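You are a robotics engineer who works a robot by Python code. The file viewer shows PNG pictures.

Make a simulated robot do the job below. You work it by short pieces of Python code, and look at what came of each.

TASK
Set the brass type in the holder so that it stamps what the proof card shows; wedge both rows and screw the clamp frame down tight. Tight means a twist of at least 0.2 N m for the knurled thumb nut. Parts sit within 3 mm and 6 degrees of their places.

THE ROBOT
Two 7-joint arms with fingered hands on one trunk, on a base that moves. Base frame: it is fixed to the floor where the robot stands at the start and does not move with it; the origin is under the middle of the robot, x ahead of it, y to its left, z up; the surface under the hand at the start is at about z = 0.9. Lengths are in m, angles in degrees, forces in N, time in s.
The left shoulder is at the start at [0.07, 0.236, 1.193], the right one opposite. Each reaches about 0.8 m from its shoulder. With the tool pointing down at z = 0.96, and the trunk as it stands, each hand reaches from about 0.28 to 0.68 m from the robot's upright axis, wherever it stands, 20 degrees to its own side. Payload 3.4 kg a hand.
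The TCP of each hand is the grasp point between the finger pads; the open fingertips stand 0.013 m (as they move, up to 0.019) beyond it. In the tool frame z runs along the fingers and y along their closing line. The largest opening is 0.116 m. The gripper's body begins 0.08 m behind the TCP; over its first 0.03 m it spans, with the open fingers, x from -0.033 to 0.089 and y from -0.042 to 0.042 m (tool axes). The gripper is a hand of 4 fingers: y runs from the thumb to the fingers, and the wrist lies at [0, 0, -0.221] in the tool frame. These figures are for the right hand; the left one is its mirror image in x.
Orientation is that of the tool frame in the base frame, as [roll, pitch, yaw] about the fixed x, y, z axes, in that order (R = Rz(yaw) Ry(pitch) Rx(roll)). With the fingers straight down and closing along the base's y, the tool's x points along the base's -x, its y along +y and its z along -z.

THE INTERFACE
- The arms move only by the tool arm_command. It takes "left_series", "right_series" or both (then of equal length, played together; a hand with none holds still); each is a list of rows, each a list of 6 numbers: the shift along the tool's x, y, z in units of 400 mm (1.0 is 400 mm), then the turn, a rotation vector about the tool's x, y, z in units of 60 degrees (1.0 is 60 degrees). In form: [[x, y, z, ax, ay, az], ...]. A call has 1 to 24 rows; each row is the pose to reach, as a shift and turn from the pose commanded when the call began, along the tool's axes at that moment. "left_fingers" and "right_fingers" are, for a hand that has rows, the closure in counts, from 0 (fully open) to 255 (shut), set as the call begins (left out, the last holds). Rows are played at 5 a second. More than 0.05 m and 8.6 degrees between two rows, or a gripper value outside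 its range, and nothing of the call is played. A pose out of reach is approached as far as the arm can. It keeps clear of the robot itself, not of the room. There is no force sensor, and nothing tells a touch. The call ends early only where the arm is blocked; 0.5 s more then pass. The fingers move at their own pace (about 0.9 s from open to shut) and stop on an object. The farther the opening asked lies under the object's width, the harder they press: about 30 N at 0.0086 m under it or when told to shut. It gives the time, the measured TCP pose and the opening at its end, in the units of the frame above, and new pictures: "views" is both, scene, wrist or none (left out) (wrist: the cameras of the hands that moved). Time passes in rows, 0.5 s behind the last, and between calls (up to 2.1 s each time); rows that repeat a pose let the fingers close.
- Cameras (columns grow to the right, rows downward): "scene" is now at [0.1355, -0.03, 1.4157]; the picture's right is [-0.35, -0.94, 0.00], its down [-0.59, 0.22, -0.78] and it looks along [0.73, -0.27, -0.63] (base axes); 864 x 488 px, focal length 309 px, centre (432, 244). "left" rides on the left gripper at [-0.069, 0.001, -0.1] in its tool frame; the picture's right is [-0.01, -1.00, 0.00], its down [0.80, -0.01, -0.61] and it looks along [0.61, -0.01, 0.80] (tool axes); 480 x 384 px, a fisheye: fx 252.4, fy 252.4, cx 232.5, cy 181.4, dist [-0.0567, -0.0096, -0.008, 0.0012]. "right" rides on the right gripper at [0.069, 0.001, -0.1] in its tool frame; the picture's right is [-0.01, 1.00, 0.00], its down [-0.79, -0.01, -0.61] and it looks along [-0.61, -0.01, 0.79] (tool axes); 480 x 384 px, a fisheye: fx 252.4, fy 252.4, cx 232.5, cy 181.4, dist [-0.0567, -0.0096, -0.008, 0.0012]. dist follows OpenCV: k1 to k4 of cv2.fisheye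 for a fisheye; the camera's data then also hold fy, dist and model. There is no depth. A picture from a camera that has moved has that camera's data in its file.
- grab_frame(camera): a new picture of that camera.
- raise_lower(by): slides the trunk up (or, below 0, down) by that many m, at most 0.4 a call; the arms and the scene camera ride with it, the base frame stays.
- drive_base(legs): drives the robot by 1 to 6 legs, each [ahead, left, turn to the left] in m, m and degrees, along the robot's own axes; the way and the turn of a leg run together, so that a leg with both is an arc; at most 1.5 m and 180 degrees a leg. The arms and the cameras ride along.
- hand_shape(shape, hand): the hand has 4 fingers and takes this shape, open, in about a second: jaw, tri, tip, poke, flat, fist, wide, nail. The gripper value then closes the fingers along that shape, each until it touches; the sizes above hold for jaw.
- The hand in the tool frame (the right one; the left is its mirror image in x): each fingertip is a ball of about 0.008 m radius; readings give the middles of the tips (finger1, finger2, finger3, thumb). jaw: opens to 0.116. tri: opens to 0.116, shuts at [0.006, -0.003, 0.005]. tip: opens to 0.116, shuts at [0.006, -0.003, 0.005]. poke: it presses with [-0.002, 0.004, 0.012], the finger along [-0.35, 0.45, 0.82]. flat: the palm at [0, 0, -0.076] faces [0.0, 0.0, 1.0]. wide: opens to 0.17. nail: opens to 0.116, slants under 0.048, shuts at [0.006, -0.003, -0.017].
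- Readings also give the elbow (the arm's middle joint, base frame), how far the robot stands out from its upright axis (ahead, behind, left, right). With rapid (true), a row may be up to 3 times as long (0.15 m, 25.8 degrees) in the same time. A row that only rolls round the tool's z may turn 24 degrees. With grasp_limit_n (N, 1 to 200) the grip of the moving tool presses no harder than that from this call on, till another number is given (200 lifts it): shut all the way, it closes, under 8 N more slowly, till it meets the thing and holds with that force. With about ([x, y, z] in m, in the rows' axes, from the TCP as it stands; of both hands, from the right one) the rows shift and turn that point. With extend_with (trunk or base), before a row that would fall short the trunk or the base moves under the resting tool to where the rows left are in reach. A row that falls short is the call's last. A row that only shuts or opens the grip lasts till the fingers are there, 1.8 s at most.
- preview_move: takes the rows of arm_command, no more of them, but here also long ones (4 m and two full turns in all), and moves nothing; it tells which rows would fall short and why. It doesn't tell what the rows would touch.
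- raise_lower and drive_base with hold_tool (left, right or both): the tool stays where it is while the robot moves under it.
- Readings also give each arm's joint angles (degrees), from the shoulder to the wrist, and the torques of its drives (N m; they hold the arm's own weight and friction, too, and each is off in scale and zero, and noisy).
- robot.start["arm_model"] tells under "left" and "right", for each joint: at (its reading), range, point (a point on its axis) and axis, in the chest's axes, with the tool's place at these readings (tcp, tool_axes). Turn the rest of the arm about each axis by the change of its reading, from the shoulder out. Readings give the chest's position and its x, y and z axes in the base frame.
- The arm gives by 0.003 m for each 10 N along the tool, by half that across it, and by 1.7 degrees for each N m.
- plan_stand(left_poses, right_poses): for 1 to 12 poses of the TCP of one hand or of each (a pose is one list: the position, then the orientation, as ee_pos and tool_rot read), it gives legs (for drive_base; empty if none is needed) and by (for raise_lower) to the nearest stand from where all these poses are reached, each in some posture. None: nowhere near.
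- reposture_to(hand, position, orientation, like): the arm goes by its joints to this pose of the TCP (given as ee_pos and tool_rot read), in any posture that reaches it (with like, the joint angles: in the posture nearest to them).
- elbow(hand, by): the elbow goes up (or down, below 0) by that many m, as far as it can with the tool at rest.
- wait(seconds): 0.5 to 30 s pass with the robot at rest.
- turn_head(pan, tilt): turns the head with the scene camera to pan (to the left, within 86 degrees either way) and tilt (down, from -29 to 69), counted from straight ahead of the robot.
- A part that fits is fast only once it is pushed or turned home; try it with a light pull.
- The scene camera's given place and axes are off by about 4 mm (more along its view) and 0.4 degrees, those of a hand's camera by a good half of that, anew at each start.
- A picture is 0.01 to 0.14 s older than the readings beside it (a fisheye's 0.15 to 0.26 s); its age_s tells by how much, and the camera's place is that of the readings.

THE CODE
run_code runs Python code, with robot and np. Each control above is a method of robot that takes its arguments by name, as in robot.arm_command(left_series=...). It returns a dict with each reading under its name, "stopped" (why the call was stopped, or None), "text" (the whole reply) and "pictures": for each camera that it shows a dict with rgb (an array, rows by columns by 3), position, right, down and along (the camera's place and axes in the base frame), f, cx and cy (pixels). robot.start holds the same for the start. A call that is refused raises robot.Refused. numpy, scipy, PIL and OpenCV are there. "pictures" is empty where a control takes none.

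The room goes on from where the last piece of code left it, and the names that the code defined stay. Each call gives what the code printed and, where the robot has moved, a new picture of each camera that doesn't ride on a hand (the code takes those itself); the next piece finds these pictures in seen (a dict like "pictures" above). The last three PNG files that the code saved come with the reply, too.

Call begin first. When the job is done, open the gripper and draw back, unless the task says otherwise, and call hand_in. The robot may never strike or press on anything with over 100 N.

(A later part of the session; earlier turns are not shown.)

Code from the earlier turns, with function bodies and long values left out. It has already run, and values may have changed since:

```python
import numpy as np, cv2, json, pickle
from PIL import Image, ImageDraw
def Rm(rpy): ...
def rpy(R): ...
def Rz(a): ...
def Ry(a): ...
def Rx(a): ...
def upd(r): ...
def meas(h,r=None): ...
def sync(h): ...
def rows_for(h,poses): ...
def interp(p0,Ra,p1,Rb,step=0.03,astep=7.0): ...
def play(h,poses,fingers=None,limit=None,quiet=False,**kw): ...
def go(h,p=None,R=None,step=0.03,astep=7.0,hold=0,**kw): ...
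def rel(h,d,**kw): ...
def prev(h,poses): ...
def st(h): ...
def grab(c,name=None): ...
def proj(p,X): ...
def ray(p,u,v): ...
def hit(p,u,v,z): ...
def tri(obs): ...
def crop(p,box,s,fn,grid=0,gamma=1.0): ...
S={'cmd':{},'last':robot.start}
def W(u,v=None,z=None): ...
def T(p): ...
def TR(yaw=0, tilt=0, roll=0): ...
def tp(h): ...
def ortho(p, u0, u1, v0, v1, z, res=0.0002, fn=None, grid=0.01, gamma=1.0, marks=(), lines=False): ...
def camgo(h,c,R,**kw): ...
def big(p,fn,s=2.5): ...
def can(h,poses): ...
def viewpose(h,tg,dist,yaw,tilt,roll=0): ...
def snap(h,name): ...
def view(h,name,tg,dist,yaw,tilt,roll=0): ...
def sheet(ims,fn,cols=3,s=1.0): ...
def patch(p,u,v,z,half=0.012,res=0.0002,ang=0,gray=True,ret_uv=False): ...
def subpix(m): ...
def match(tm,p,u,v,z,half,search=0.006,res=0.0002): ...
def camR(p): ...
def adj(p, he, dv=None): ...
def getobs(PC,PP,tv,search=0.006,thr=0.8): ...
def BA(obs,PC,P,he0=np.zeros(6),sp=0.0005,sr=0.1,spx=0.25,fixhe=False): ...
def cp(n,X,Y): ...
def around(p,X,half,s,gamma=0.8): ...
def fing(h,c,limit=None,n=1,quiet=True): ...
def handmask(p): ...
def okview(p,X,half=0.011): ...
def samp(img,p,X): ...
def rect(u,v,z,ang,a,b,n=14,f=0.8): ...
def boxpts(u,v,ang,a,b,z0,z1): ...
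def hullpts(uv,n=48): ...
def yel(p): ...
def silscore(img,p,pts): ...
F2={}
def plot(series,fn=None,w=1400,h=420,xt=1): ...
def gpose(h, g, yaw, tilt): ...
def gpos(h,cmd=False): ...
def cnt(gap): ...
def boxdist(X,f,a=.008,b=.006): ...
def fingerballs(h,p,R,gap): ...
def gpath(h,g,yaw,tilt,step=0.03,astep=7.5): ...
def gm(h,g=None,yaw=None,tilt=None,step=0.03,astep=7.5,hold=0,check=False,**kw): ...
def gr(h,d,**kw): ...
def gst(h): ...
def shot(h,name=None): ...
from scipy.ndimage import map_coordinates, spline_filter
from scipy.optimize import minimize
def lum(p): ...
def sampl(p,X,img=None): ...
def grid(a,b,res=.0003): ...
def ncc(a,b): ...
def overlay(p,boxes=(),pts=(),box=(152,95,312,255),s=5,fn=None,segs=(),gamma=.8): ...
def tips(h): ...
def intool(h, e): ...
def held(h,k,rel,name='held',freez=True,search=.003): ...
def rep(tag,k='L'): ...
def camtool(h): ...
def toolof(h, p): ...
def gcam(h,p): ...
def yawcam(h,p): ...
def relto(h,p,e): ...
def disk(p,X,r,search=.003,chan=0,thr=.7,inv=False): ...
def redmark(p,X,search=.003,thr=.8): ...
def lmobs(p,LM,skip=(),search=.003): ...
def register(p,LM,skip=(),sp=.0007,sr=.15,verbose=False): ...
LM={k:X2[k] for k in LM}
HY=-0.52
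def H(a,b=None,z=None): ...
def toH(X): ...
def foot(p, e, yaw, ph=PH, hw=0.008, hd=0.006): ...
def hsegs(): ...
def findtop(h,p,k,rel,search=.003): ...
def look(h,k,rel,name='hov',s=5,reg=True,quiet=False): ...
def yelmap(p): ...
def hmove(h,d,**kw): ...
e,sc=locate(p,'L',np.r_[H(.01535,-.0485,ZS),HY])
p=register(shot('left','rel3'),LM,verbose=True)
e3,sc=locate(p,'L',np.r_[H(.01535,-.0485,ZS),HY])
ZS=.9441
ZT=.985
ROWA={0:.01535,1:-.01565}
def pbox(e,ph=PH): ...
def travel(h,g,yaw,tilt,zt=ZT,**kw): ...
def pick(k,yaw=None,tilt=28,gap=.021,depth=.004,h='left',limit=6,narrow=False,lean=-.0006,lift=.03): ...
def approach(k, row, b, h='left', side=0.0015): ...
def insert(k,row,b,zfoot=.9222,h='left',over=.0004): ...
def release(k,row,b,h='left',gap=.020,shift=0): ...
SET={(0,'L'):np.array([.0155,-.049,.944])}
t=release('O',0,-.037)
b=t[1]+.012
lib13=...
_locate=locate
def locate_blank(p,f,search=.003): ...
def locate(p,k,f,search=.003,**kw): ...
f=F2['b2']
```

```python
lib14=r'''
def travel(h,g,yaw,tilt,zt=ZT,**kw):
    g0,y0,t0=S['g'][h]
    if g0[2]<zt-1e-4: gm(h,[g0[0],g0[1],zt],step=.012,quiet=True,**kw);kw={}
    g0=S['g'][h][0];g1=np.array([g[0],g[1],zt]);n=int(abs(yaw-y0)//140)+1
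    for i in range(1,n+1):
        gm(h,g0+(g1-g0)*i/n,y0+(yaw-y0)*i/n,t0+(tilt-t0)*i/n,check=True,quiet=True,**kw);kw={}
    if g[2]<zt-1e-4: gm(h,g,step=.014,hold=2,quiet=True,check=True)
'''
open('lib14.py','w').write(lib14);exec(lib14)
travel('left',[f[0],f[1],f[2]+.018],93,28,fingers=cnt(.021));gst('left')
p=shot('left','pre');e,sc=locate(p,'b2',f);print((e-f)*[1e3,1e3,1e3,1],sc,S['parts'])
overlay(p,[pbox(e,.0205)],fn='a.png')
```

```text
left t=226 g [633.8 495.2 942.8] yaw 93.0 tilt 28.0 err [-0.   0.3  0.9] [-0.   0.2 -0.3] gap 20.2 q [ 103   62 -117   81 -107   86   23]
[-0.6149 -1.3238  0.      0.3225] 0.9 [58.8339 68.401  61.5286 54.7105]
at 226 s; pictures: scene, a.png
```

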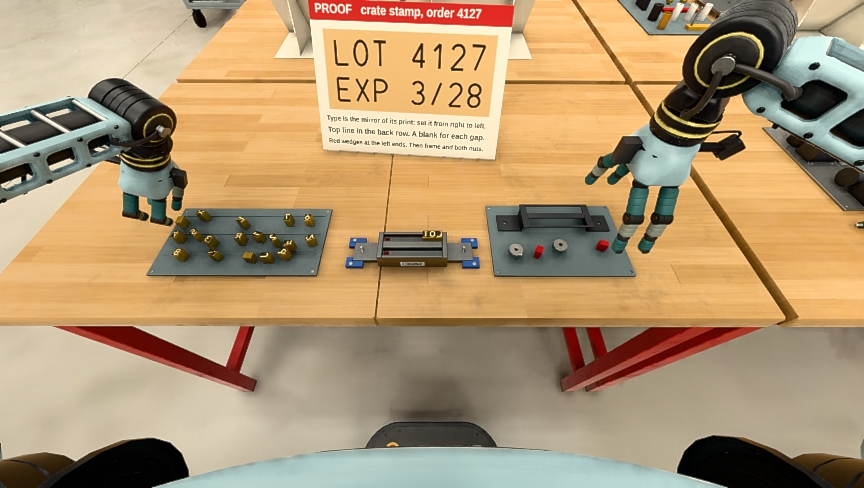

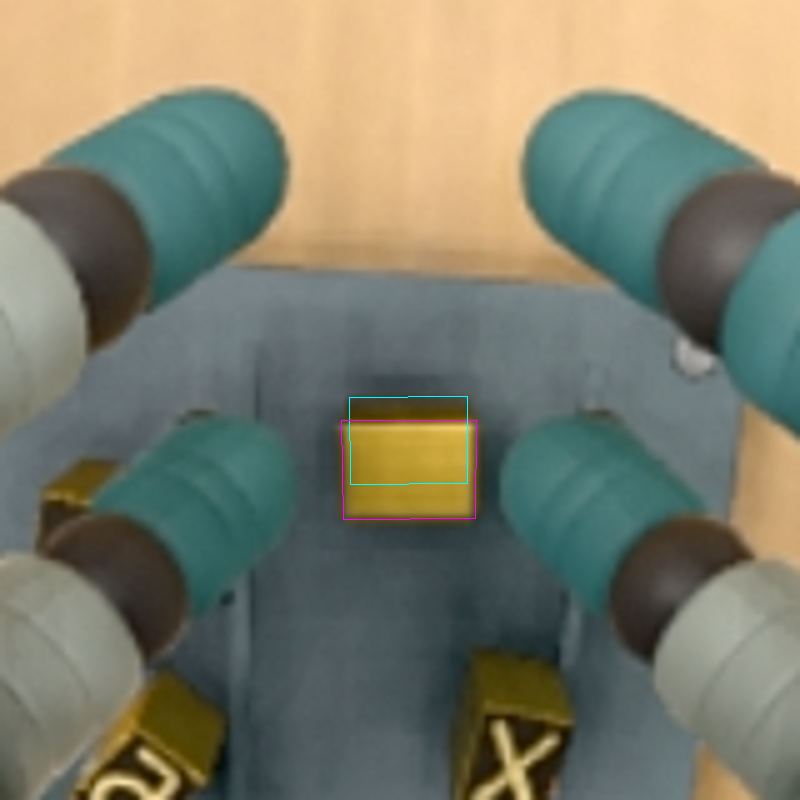

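```python
pick('b2',yaw=93,depth=.0035);print(S['parts'])
b=SET[(0,'T')][1]+.012
approach('b2',0,b);print(S['parts'])
sheet(S['ims'],'a.png',cols=3)
```

```text
b2 hover: piece off [-2.3 -0.2  0.  -0. ] ncc 0.90
  low rel [-0.39  0.38  2.96  0.58] ncc 0.90
  low rel [-1.03 -0.11  2.93  0.58] ncc 0.90
  shut rel [-1.3   1.04  3.5  -0.55] ncc 0.90 tips y [  6.8  15.6 -12.5  -5.7]
  lifted rel [-1.18  1.01  3.5  -0.35] foot dl -0.4 ds -0.1 con 70 ncc 0.90
[62.4306 77.7372 56.0853 25.5381]
  over: top [ 14.9  -8.5 961. ] foot [ 14.9  -5.4 940.5] ang 0.4 ncc 0.90 rel [-1.37  0.93  3.5   0.26] 6
  over: top [ 15.  -11.5 956. ] foot [ 15.2 -12.  935.5] ang 0.6 ncc 0.90 rel [-1.34  0.9   3.5   0.37] 5
[56.9122 64.1987 38.6671 27.6431]
at 246 s; pictures: scene, a.png
```

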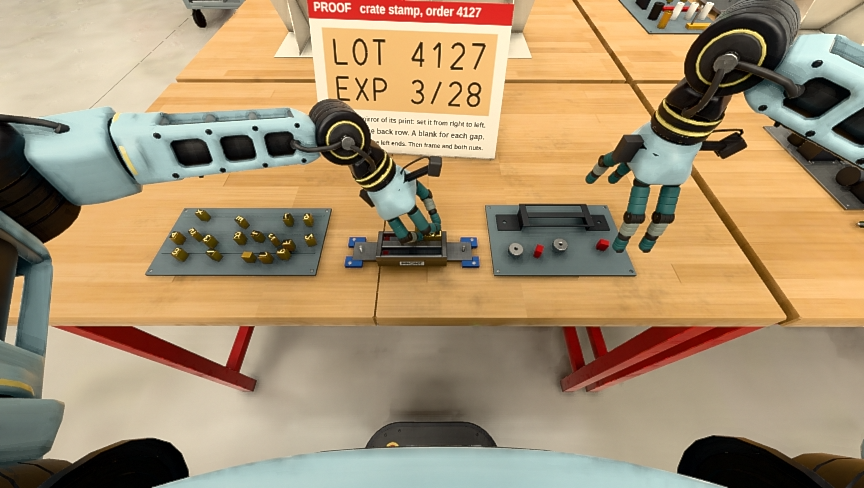

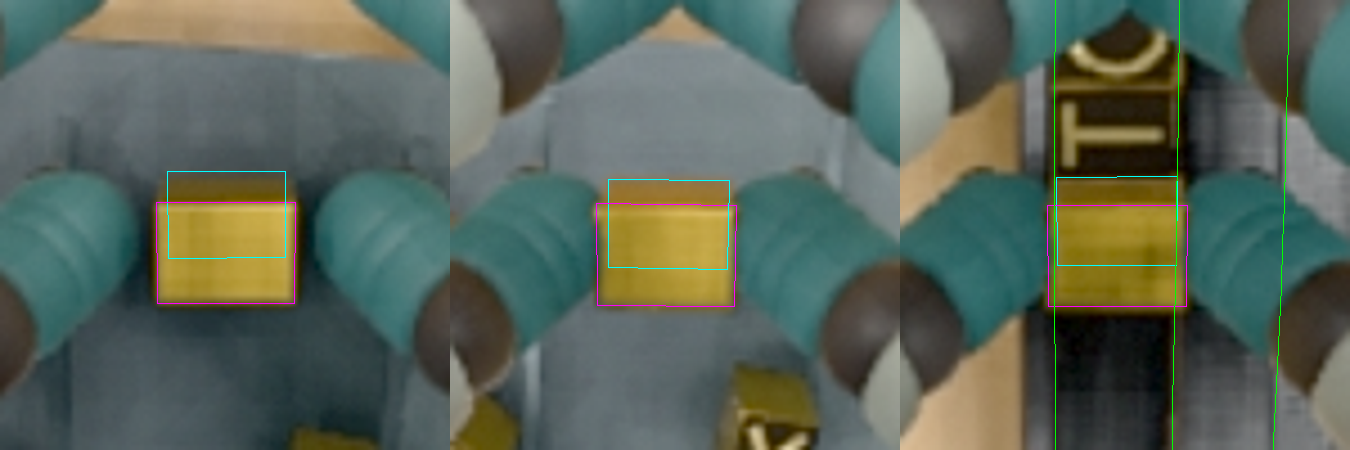

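```python
hmove('left',[.0002,0,0],quiet=True)
insert('b2',0,b,zfoot=.924);release('b2',0,b)
```

```text
in   top [ 15.6 -12.  950.1] ang -0.1 ncc 0.90 rel [-1.48  0.94  3.5  -0.21]
  side top [ 15.1 -11.5 946.4] ang 0.5 ncc 0.90 rel [-1.65  1.47  3.5   0.24]
  set b2 [ 15.7 -12.4 940.8] ang 0.1 ncc 0.90
at 252 s; pictures: scene, a.png
```

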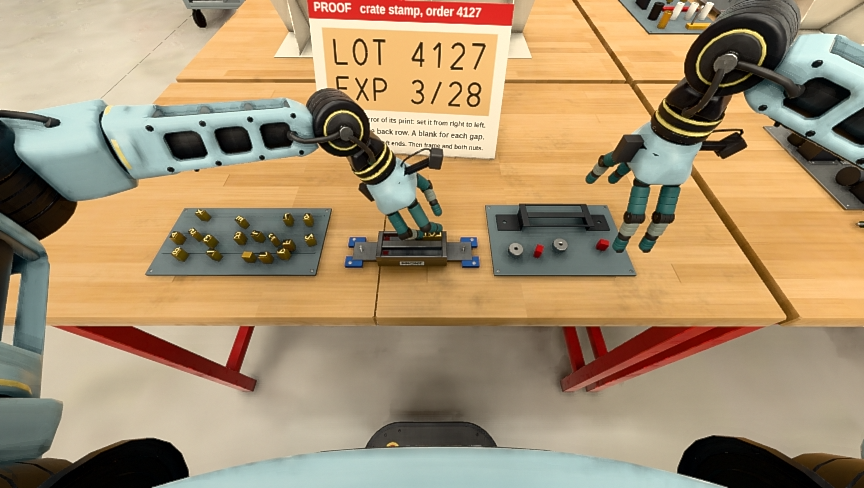

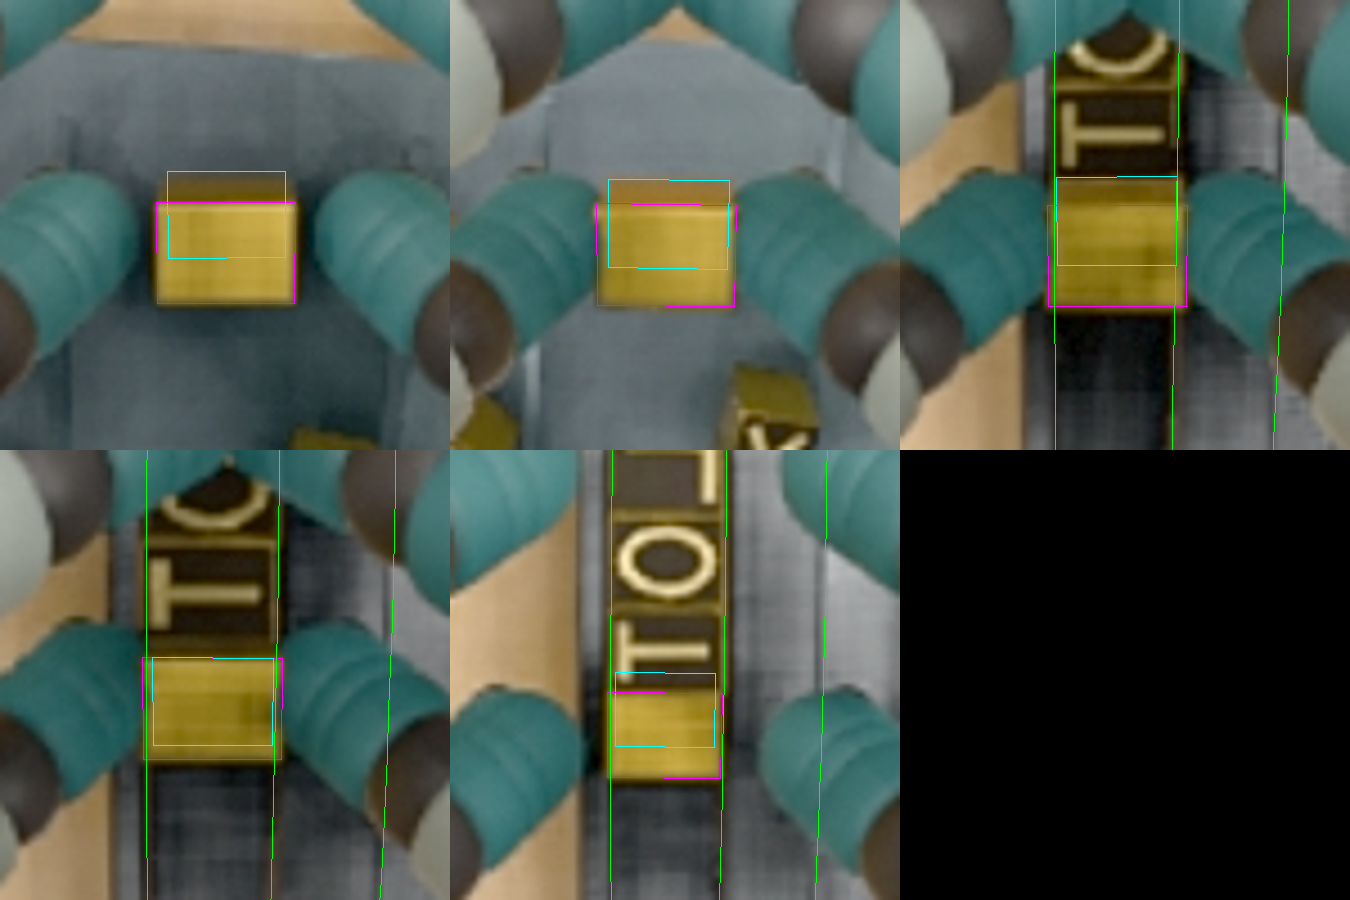

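```python
src=open('lib12.py').read()
src=src.replace("dz=f[2]-depth-g[2]","dz=f[2]-depth-(2*S['g'][h][0][2]+g[2]+gpos(h)[2])/4").replace("ROWA={0:.01535,1:-.01565}","ROWA={0:.0155,1:-.0155}")
open('lib12.py','w').write(src);exec(src);exec(lib14)
def setpiece(k,row,b,zfoot=.9222,**kw):
    pick(k,**kw);approach(k,row,b);insert(k,row,b,zfoot);return release(k,row,b)
t=setpiece('4',0,-.0005)
```

```text
4 hover: piece off [-4.2 -1.2  0.   1.6] ncc 0.98
  low rel [ 0.15 -0.02  5.07  3.49] ncc 0.97
  low rel [-1.23 -0.39  3.84  3.09] ncc 0.98
  low rel [-0.86 -0.13  5.15  2.66] ncc 0.97
  shut rel [-1.11  0.84  4.    0.92] ncc 0.98 tips y [  6.4  13.7 -13.3  -6.2]
  lifted rel [-1.42  0.83  4.    1.35] foot dl 0.4 ds 0.1 con 52 ncc 0.98
  over: top [ 14.9   3.2 964.1] foot [ 15.    2.7 940.3] ang 0.7 ncc 0.98 rel [-1.43  0.78  4.    2.11] 6
  over: top [ 15.1   1.  959.4] foot [ 15.2   1.1 935.6] ang 0.8 ncc 0.97 rel [-1.41  0.78  4.    2.68] 5
  over: top [ 15.9   0.6 960.3] foot [ 15.9   1.1 936.5] ang -0.6 ncc 0.97 rel [-1.4   0.8   4.    2.22] 6
  over: top [ 16.1   0.4 960.2] foot [ 16.2   1.5 936.4] ang -0.9 ncc 0.98 rel [-1.37  0.8   4.    2.05] 7
  in   top [ 14.5   1.8 954.6] ang 0.2 ncc 0.98 rel [-1.38  0.85  4.    2.17]
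  side top [ 15.7   0.1 947.1] ang -0.8 ncc 0.97 rel [-1.68  1.15  4.    1.23]
  set 4 [ 15.7  -0.2 944.1] ang 0.5 ncc 0.98
at 287 s; pictures: scene, a.png
```

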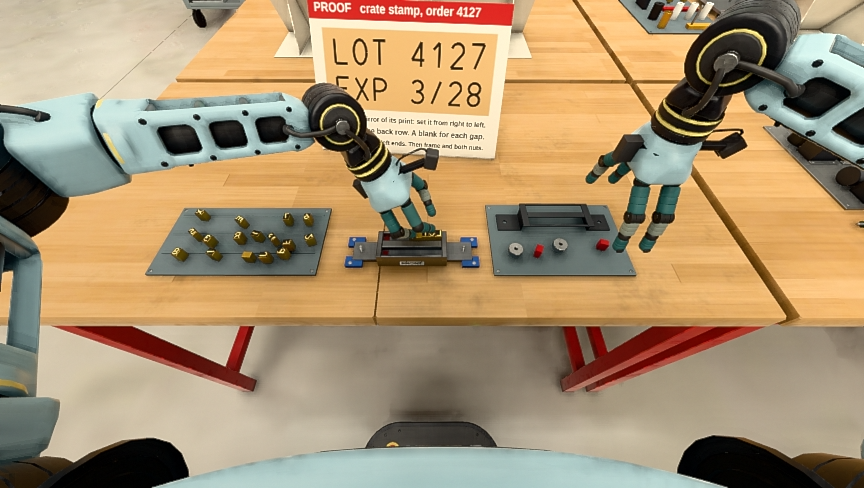

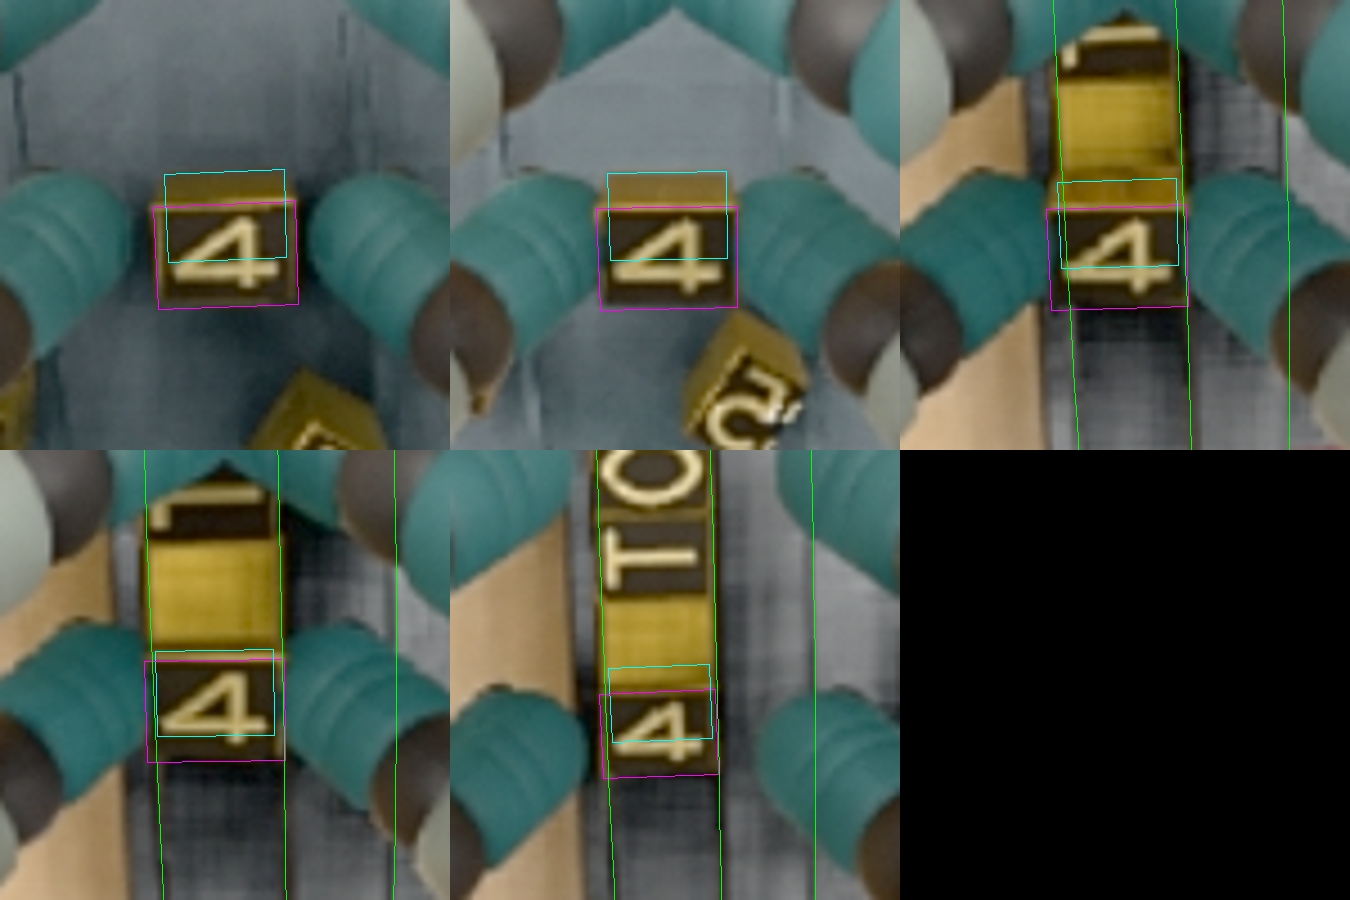

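```python
src=open('lib12.py').read()
src=src.replace("p=shot(h,'held');e,sc=findtop(h,p,k,rl+[0,0,0,0])","rl[3]=e[3]-yawcam(h,p)-90;p=shot(h,'held');e,sc=findtop(h,p,k,rl)")
src=src.replace("gm(h,S['g'][h][0]+Rz(HY)@d,S['g'][h][1]-(o['ang'] if abs(o['ang'])>.6 else 0),step=.004,hold=2,quiet=True)","gn=1 if i==0 else .6;gm(h,S['g'][h][0]+gn*Rz(HY)@d,S['g'][h][1]-gn*(o['ang'] if abs(o['ang'])>.8 else 0),step=.004,hold=2,quiet=True)").replace("abs(o['ang'])<.8: break","abs(o['ang'])<1.1: break").replace("for i in range(4):\n        o=look","for i in range(5):\n        o=look")
open('lib12.py','w').write(src);exec(src);exec(lib14)
def clearance(k,f,yaw,gap,others,depth=.004,tilt=28):
    p,R=gpose('left',[f[0],f[1],f[2]-depth],yaw,tilt);B,rad=fingerballs('left',p,R,gap)
    c={j:(boxdist(B,F2[j])-rad).min()*1e3 for j in others if j!=k};j=min(c,key=c.get);return j,round(c[j],1)
TRAY=[k for k in F2 if k not in('L','O','T','b2','4')]
print(clearance('1',F2['1'],F2['1'][3],.017,TRAY),clearance('1',[.635,.326,.9284],0,.017,TRAY),clearance('1',[.635,.326,.9284],-90,.021,TRAY))
o=pick('1',yaw=F2['1'][3],gap=.017,narrow=True)
sheet(S['ims'],'a.png',cols=3)
```

```text
('R', np.float64(5.8)) ('7', np.float64(4.8)) ('7', np.float64(9.3))
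1 hover: piece off [-0.8 -0.5  0.  -0.1] ncc 0.97
  low rel [-1.09  0.26  4.15  0.1 ] ncc 0.97
  shut rel [-1.41  0.39  4.   89.3 ] ncc 0.95 tips y [  5.9  12.  -11.6  -6.1]
  lifted rel [-1.49  0.38  4.   89.44] ncc 0.96
at 302 s; pictures: scene, a.png
```

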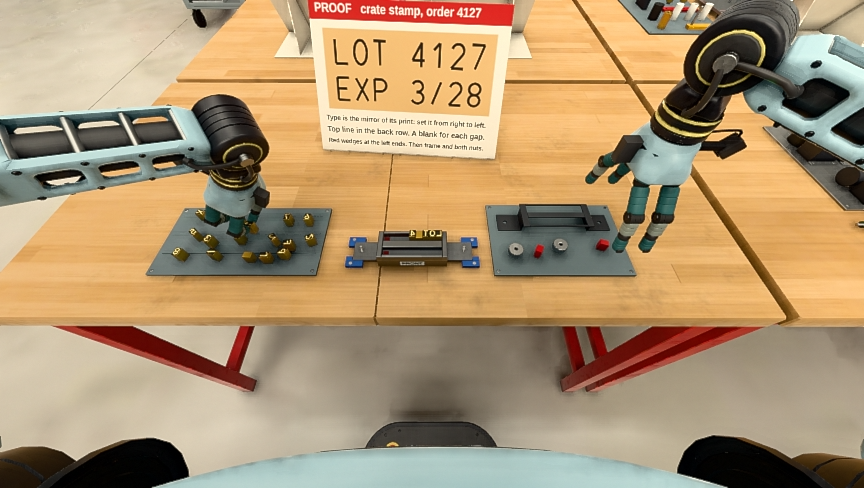

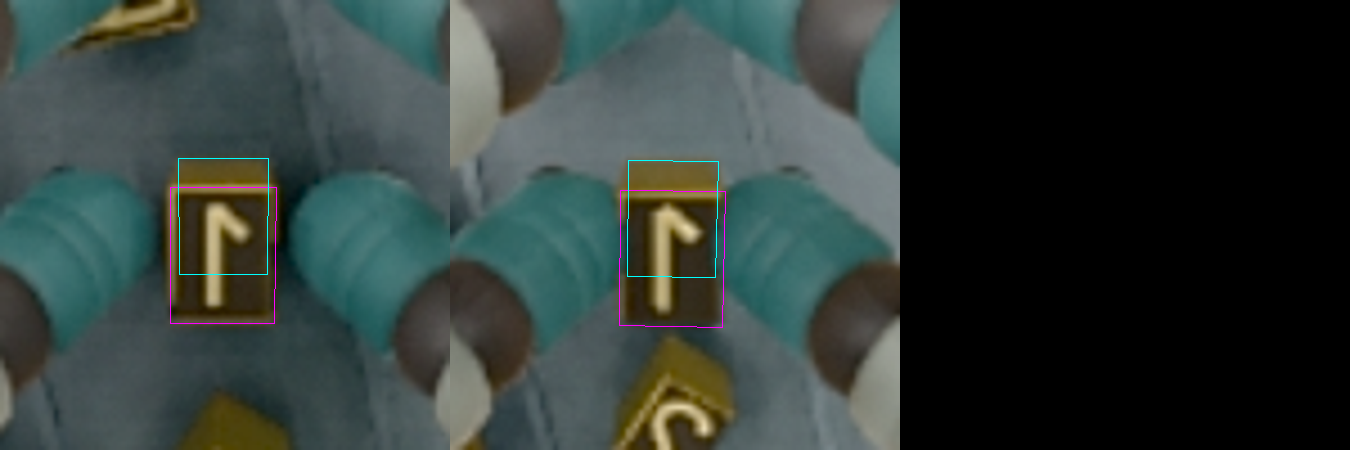

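```python
def putdown(k,u,v,yaw,ang,gap,zg,h='left'):
    rl=S['held'][1]['rel'];ztop=F2[k][2]
    g=np.array([u,v,zg])-Rz(yaw)@[rl[0]/1e3,rl[1]/1e3,0]
    travel(h,g+[0,0,.008],yaw,S['g'][h][2],zt=.965)
    gm(h,g,step=.003,hold=2,quiet=True)
    fing(h,cnt(gap),n=4)
    gr(h,[0,0,.022],step=.008,hold=2,quiet=True)
    p=shot(h,'rel');e,sc=locate(p,k,[u,v,ztop,ang],search=.004);print('  stood',k,e*[1e3,1e3,1e3,1],sc)
    F2[k]=e;S['held']=None
    return overlay(p,[pbox(e)],s=4)
zg=S['g']['left'][0][2]-.03
putdown('1',.635,.328,0,0,.017,zg).save('b.png')
t=setpiece('1',0,.0117)
```

```text
stood 1 [632.8822 326.01   928.4      0.3056] 0.9886674954756277
1 hover: piece off [ 1.3  1.8  0.  -1.2] ncc 0.97
  low rel [-0.16 -0.07  5.02 -0.29] ncc 0.97
  shut rel [-0.8   0.5   4.   -0.86] ncc 0.96 tips y [  6.5  13.4 -13.3  -6.7]
  lifted rel [-1.13  0.52  4.   -0.9 ] foot dl 0.1 ds 0.0 con 42 ncc 0.97
  over: top [ 14.8  14.5 963.8] foot [ 14.9  13.8 940. ] ang 0.4 ncc 0.97 rel [-1.05  0.6   4.   -0.3 ] 7
  over: top [ 14.9  13.1 960.2] foot [ 15.2  12.5 936.4] ang 0.2 ncc 0.97 rel [-1.07  0.64  4.   -0.5 ] 7
  over: top [ 16.   13.3 960.2] foot [ 16.1  12.7 936.4] ang 0.4 ncc 0.97 rel [-1.09  0.65  4.   -0.37] 7
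  over: top [ 16.1  13.4 960.3] foot [ 16.1  12.8 936.5] ang 0.4 ncc 0.97 rel [-1.08  0.64  4.   -0.36] 7
  over: top [ 15.9  13.2 960.4] foot [ 16.   12.5 936.6] ang 0.6 ncc 0.97 rel [-1.05  0.62  4.   -0.18] 7
  in   top [ 15.2  12.7 953.1] ang 0.6 ncc 0.97 rel [-1.05  0.58  4.   -0.17]
  side top [ 15.4  12.  947.2] ang 0.1 ncc 0.96 rel [-1.03  0.88  4.   -0.71]
  side top [ 15.5  11.3 947.2] ang -0.2 ncc 0.97 rel [-1.04  0.98  4.   -1.08]
  set 1 [ 15.7  11.3 944.1] ang -0.4 ncc 0.98
at 337 s; pictures: scene, b.png, a.png
```

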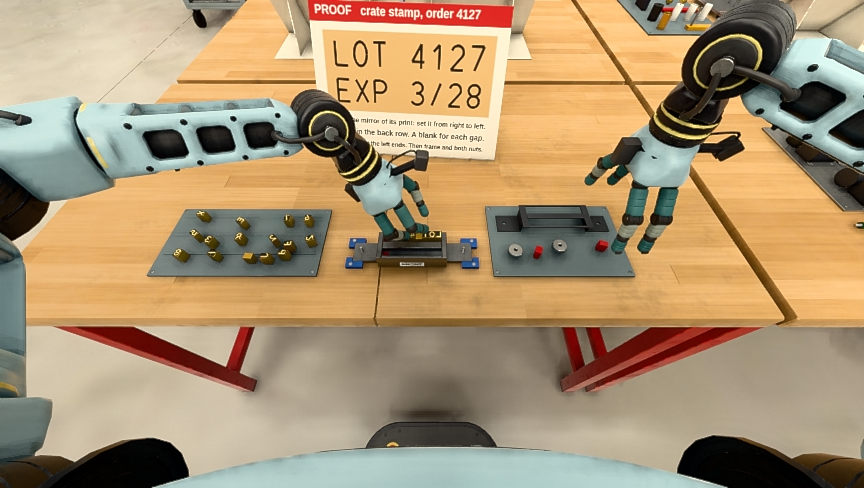

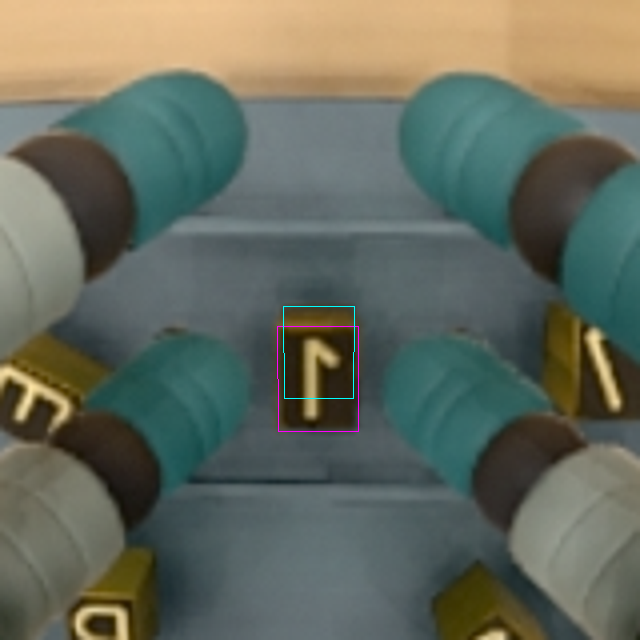

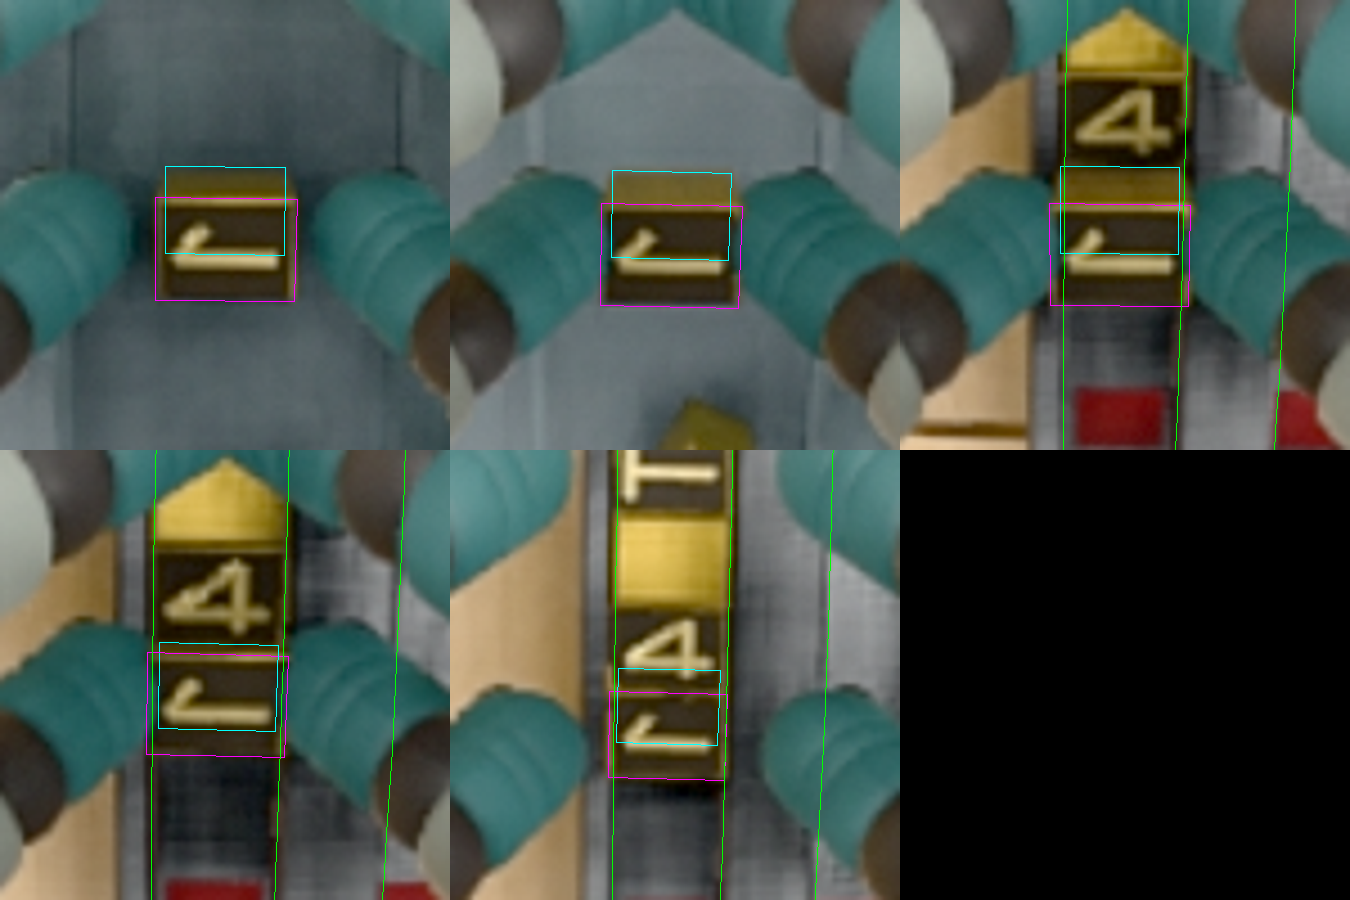

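```python
TRAY.remove('1')
for k in ['2a','2b','7','P','b1','3','8','X','E','/']:
    f=F2[k]
    print(k,np.round(f*[1e3,1e3,1e3,1],1),[(gp,tl,clearance(k,f,f[3]-90,gp,TRAY,tilt=tl)) for gp,tl in((.021,28),(.0195,28),(.0195,20))])
f=F2['2a'];p,R=gpose('left',[f[0],f[1],f[2]-.004],f[3]-90,28);B,rad=fingerballs('left',p,R,.021)
print(np.c_[B*1e3,(boxdist(B,F2['P'])-rad)*1e3,(boxdist(B,F2['F'])-rad)*1e3].round(1))
```

```text
2a [586.9 297.1 928.4  44.2] [(0.021, 28, ('P', np.float64(-1.6))), (0.0195, 28, ('P', np.float64(-1.0))), (0.0195, 20, ('P', np.float64(-0.8)))]
2b [585.7 227.7 928.4 113. ] [(0.021, 28, ('F', np.float64(0.7))), (0.0195, 28, ('F', np.float64(1.3))), (0.0195, 20, ('F', np.float64(1.2)))]
7 [636.  282.4 928.4  -0.3] [(0.021, 28, ('2a', np.float64(6.7))), (0.0195, 28, ('2a', np.float64(7.2))), (0.0195, 20, ('6', np.float64(5.0)))]
P [ 555.2  271.   928.4 -100. ] [(0.021, 28, ('J', np.float64(-1.5))), (0.0195, 28, ('J', np.float64(-1.1))), (0.0195, 20, ('J', np.float64(-1.1)))]
b1 [548.9 333.1 924.8  84.5] [(0.021, 28, ('J', np.float64(-7.9))), (0.0195, 28, ('J', np.float64(-7.9))), (0.0195, 20, ('J', np.float64(-7.4)))]
3 [584.3 417.3 928.4 -17.2] [(0.021, 28, ('/', np.float64(5.8))), (0.0195, 28, ('/', np.float64(5.8))), (0.0195, 20, ('/', np.float64(1.0)))]
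8 [555.2 461.7 928.4 -11.6] [(0.021, 28, ('5', np.float64(7.0))), (0.0195, 28, ('5', np.float64(7.6))), (0.0195, 20, ('3', np.float64(6.9)))]
X [648.8 457.6 928.4  79. ] [(0.021, 28, ('5', np.float64(26.9))), (0.0195, 28, ('5', np.float64(26.6))), (0.0195, 20, ('5', np.float64(27.9)))]
E [630.1 372.6 928.4  62. ] [(0.021, 28, ('R', np.float64(6.9))), (0.0195, 28, ('R', np.float64(6.9))), (0.0195, 20, ('R', np.float64(9.1)))]
/ [554.  398.5 928.4  71.4] [(0.021, 28, ('R', np.float64(6.2))), (0.0195, 28, ('R', np.float64(6.2))), (0.0195, 20, ('R', np.float64(1.1)))]
[[600.1 310.  924.4  41.6  33.2]
 [601.  314.1 928.7  44.4  36.6]
 [601.8 318.1 933.1  47.5  40.3]
 [602.9 323.5 938.9  52.4  45.9]
 [604.3 330.2 946.1  58.4  52.6]
 [573.6 284.2 924.4   4.9   2.3]
 [569.6 283.5 928.7   0.6   1.4]
 [565.5 282.8 933.1  -1.6   1.7]
 [560.1 281.8 938.9   1.5   5.8]
 [553.3 280.6 946.1   6.8  12.8]
 [623.5 286.  942.2  55.2  39.7]
 [624.4 290.  946.6  57.2  42.4]
 [625.2 294.1 950.9  59.6  45.7]
 [626.3 299.5 956.7  63.6  50.7]
 [627.7 306.2 964.   68.6  56.9]
 [597.  260.2 942.2  31.6  13.3]
 [593.  259.4 946.6  29.4  13.4]
 [588.9 258.7 950.9  28.   14.9]
 [583.5 257.7 956.7  27.8  19. ]
 [576.7 256.5 964.   28.8  24.6]]
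at 337 s; pictures: none, as the robot has not moved
```

```python
t=setpiece('2b',0,.0234,gap=.0195,depth=.0037);TRAY.remove('2b');Image.open('a.png').save('b.png')
assert abs(t[1]-.0234)<.001
t=setpiece('7',0,.0354);TRAY.remove('7')
```

```text
2b hover: piece off [0.7 0.3 0.  0.4] ncc 0.96
  low rel [-0.11  0.12  4.49 -0.06] ncc 0.95
  shut rel [-0.54  0.18  3.7  -0.39] ncc 0.94 tips y [  6.9  14.  -14.5  -5.4]
  lifted rel [-0.77  0.16  3.7   0.78] foot dl -0.2 ds 0.3 con 48 ncc 0.96
  over: top [ 15.1  27.5 963.1] foot [ 15.3  26.7 939.3] ang -0.5 ncc 0.94 rel [-0.89  0.13  3.7   0.46] 5
  over: top [ 15.2  24.5 960.8] foot [ 15.6  23.8 937. ] ang -1.0 ncc 0.93 rel [-0.91  0.17  3.7  -0.02] 7
  in   top [ 15.4  23.8 953.5] ang -0.6 ncc 0.95 rel [-0.79  0.11  3.7   0.41]
  side top [ 15.4  24.  946.7] ang -0.3 ncc 0.95 rel [-0.89  0.48  3.7   0.7 ]
  side top [ 15.4  23.5 946.7] ang -0.5 ncc 0.96 rel [-0.82  0.42  3.7   0.52]
  set 2b [ 15.5  23.4 944.1] ang -0.6 ncc 0.94
7 hover: piece off [0.2 0.6 0.  0.6] ncc 0.97
  low rel [-0.33 -0.33  5.15  1.71] ncc 0.97
  shut rel [-0.94  1.19  4.    0.46] ncc 0.96 tips y [  6.   15.  -13.3  -5.5]
  lifted rel [-1.22  1.21  4.    0.58] foot dl 0.1 ds 0.0 con 42 ncc 0.95
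  over: top [ 14.9  38.3 963.4] foot [ 14.9  38.1 939.6] ang -0.4 ncc 0.94 rel [-1.18  1.24  4.    0.04] 3
  over: top [ 16.2  36.5 960.8] foot [ 16.2  36.4 937. ] ang -0.1 ncc 0.94 rel [-1.16  1.26  4.    0.56] 3
  over: top [ 15.6  37.5 959.7] foot [ 15.5  37.3 935.9] ang -0.2 ncc 0.94 rel [-1.18  1.26  4.    0.38] 3
  in   top [ 15.4  37.1 953.8] ang -0.1 ncc 0.94 rel [-1.21  1.3   4.    0.45]
  side top [ 15.7  36.1 947.4] ang -0.2 ncc 0.96 rel [-1.21  1.89  4.    0.29]
  side top [ 15.7  35.6 947. ] ang 0.2 ncc 0.96 rel [-1.39  1.9   4.    0.77]
  set 7 [ 15.8  35.7 944.1] ang 0.1 ncc 0.96
at 388 s; pictures: scene, b.png, a.png
```

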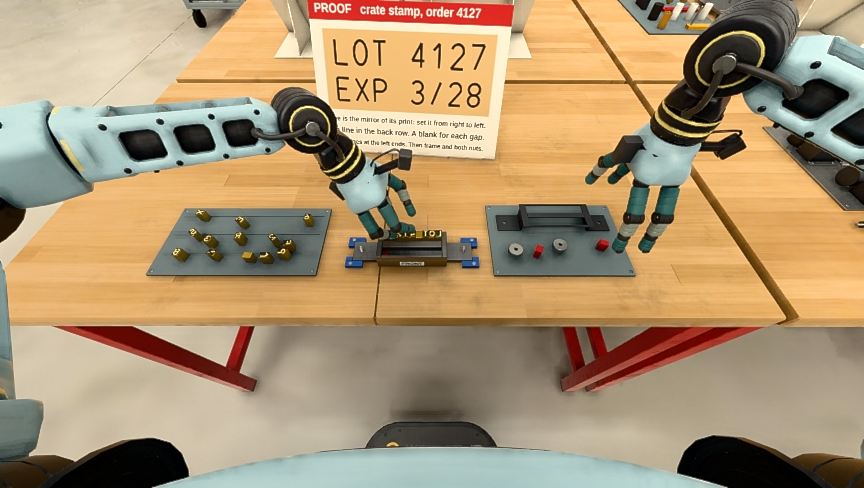

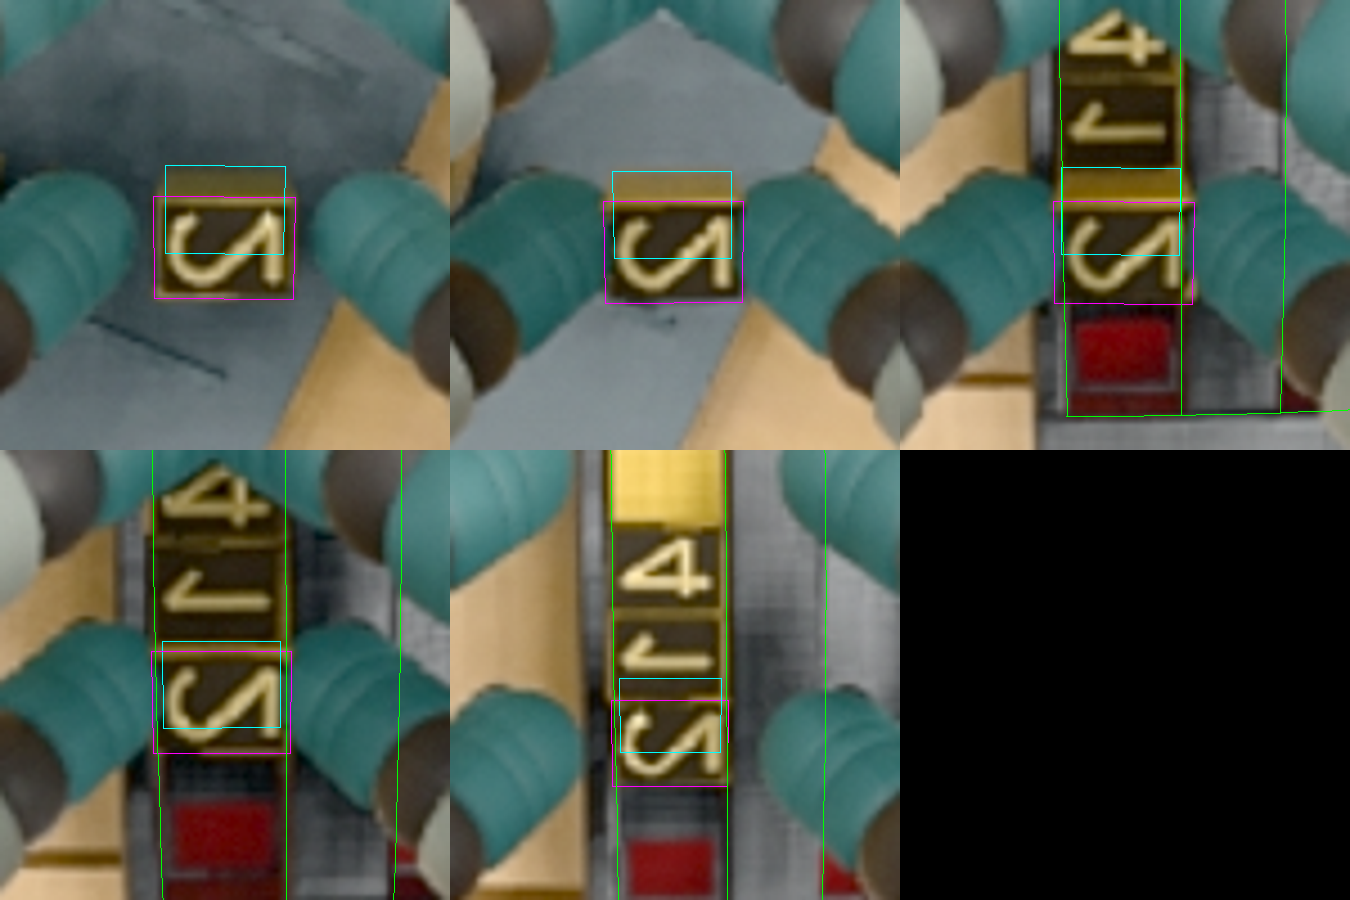

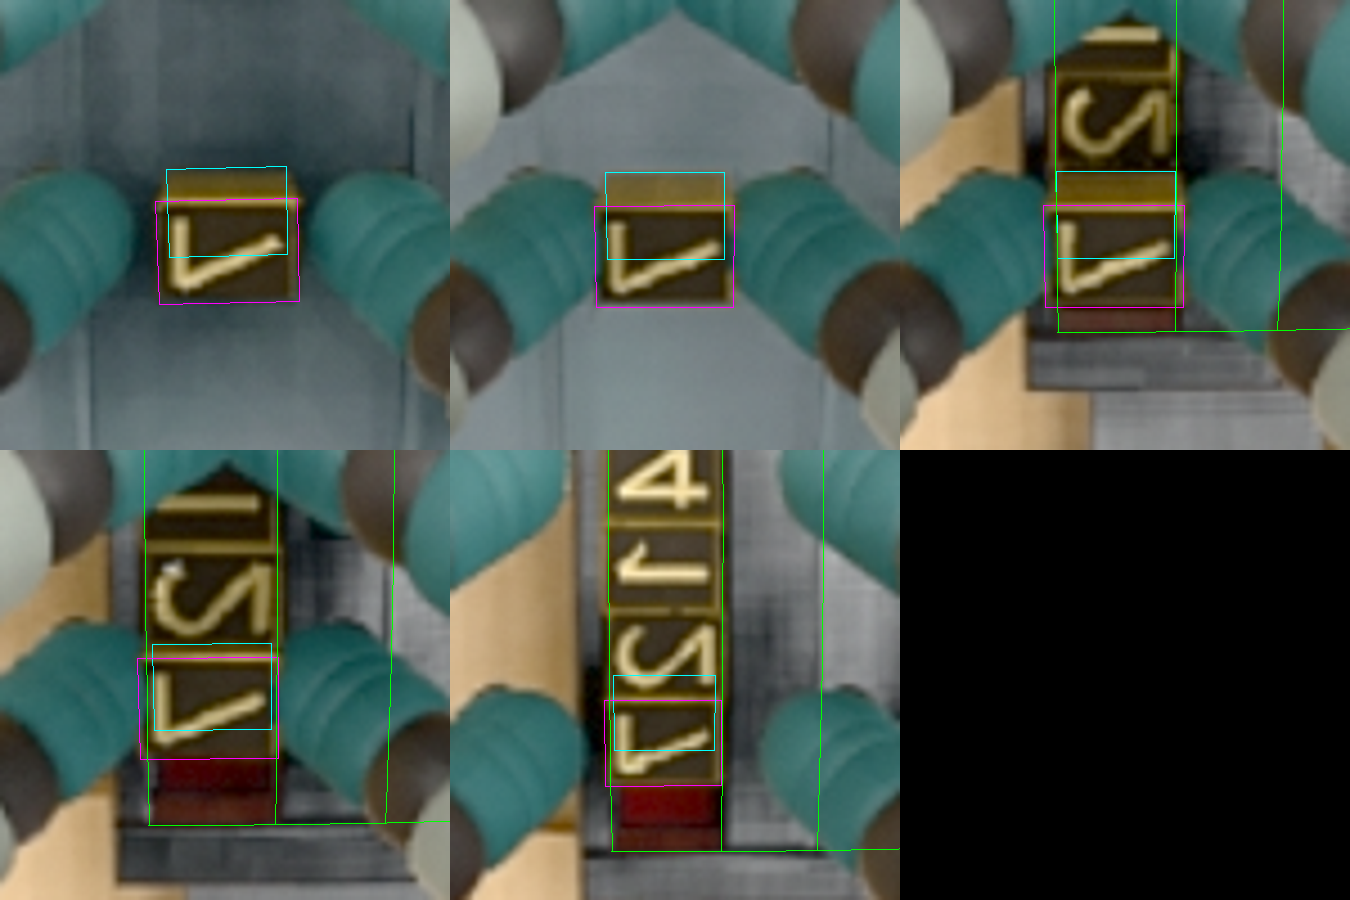

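```python
b=-.0487
pick('E',depth=.0036);TRAY.remove('E');approach('E',1,b);insert('E',1,b,zfoot=.9268)
sheet(S['ims'],'a.png',cols=3)
```

```text
E hover: piece off [ 0.7 -0.2  0.  -0.3] ncc 0.98
  low rel [-0.31  0.22  5.35  0.16] ncc 0.97
  shut rel [-0.37  0.34  3.6  -0.18] ncc 0.97 tips y [  6.6  14.2 -14.1  -5.3]
  lifted rel [-0.69  0.37  3.6  -0.22] foot dl -0.2 ds 0.0 con 40 ncc 0.98
  over: top [-16.1 -46.6 963.2] foot [-15.7 -47.3 939.4] ang -0.8 ncc 0.95 rel [-0.52  0.28  3.6  -0.77] 5
  over: top [-15.8 -46.2 960.3] foot [-15.8 -42.7 936.5] ang -0.6 ncc 0.95 rel [-0.49  0.3   3.6  -0.61] 5
  over: top [-15.8 -47.  959.9] foot [-15.7 -43.5 936.1] ang -1.1 ncc 0.95 rel [-0.5   0.31  3.6  -1.12] 5
  in   top [-15.6 -46.6 953.4] ang -0.7 ncc 0.96 rel [-0.52  0.29  3.6  -0.75]
  side top [-15.4 -49.  951.3] ang -0.7 ncc 0.95 rel [-0.5   0.27  3.6  -0.78]
at 411 s; pictures: scene, a.png
```

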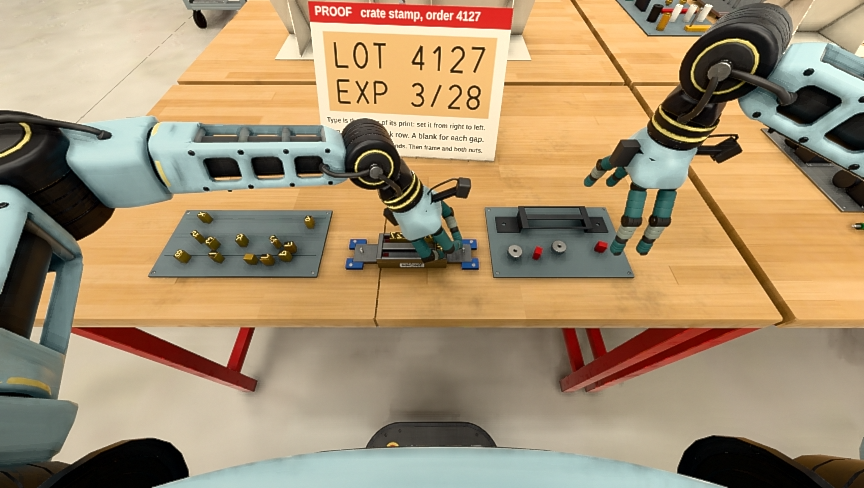

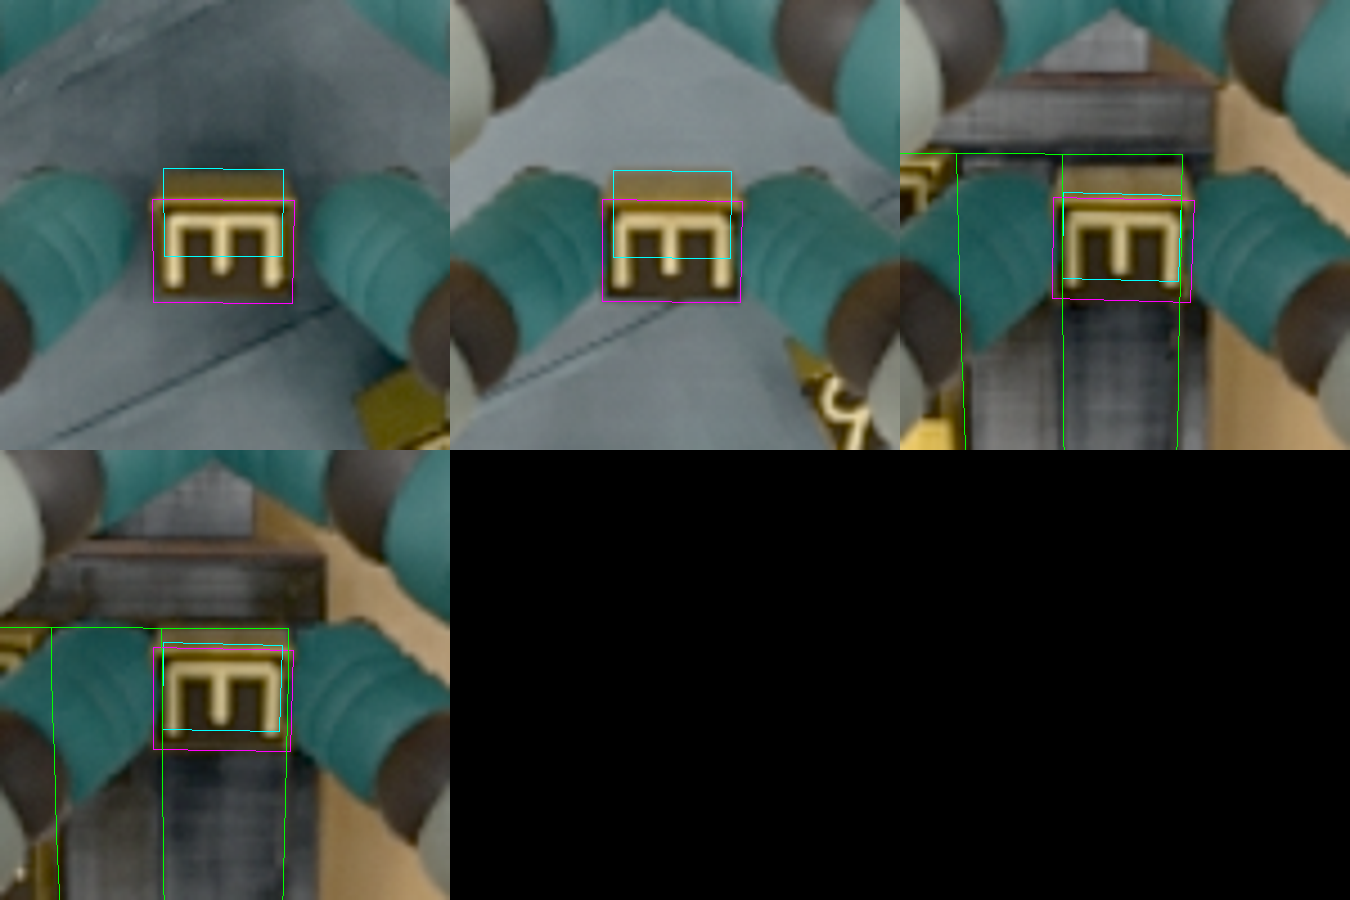

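```python
hmove('left',[0,0,-.001],hold=1,quiet=True)
t=release('E',1,b,gap=.0185,shift=-.0006)
def rowcheck(p,row,keys,b0=-.0487):
    out=[]
    for i,k in enumerate(keys):
        X=H(ROWA[row],b0+.012*i,ZS-.0033*(k[0]=='b'))
        e,sc=locate(p,k,np.r_[X,HY],search=.0015);t=toH(e[:3])
        out.append('%s(%.1f,%.1f,%.0f°,%.2f)'%(k,t[0]*1e3,t[1]*1e3,e[3]-HY,sc))
    print(' '.join(out))
gm('left',H(0,0.0,.995),tilt=35,hold=2,fingers=cnt(.07))
p=register(shot('left','chk'),LM,verbose=True)
rowcheck(p,0,['L','O','T','b2','4','1','2b','7']);rowcheck(p,1,['E'])
ortho(p,.53,.60,-.04,.105,ZS,res=.00012,fn='b.png')
```

```text
set E [-16.  -48.3 944.1] ang -0.7 ncc 0.95
left t=416 g [566.1  33.  995. ] yaw -90.3 tilt 35.0 err [-0.1  0.7  0.1] [ 0.2  0.2 -0.1] gap 70.5 q [  94   45  -96  109  -71   55 -123]
reg ['RB', 'RF', 'LB', 'PF', 'PB', 'stR', 'stL', 'redF'] [-0.7 -0.2  0.6] [-0.11  0.11 -0.07] max px 0.20
L(15.6,-48.8,0°,0.99) O(15.7,-36.6,1°,0.97) T(16.0,-24.8,0°,0.98) b2(15.5,-12.8,-0°,0.90) 4(15.7,-0.4,0°,0.98) 1(15.9,11.4,-0°,0.98) 2b(15.5,23.5,-0°,0.98) 7(15.9,35.7,1°,0.98)
E(-15.7,-48.2,-1°,0.98)
at 416 s; pictures: scene, a.png, b.png
```

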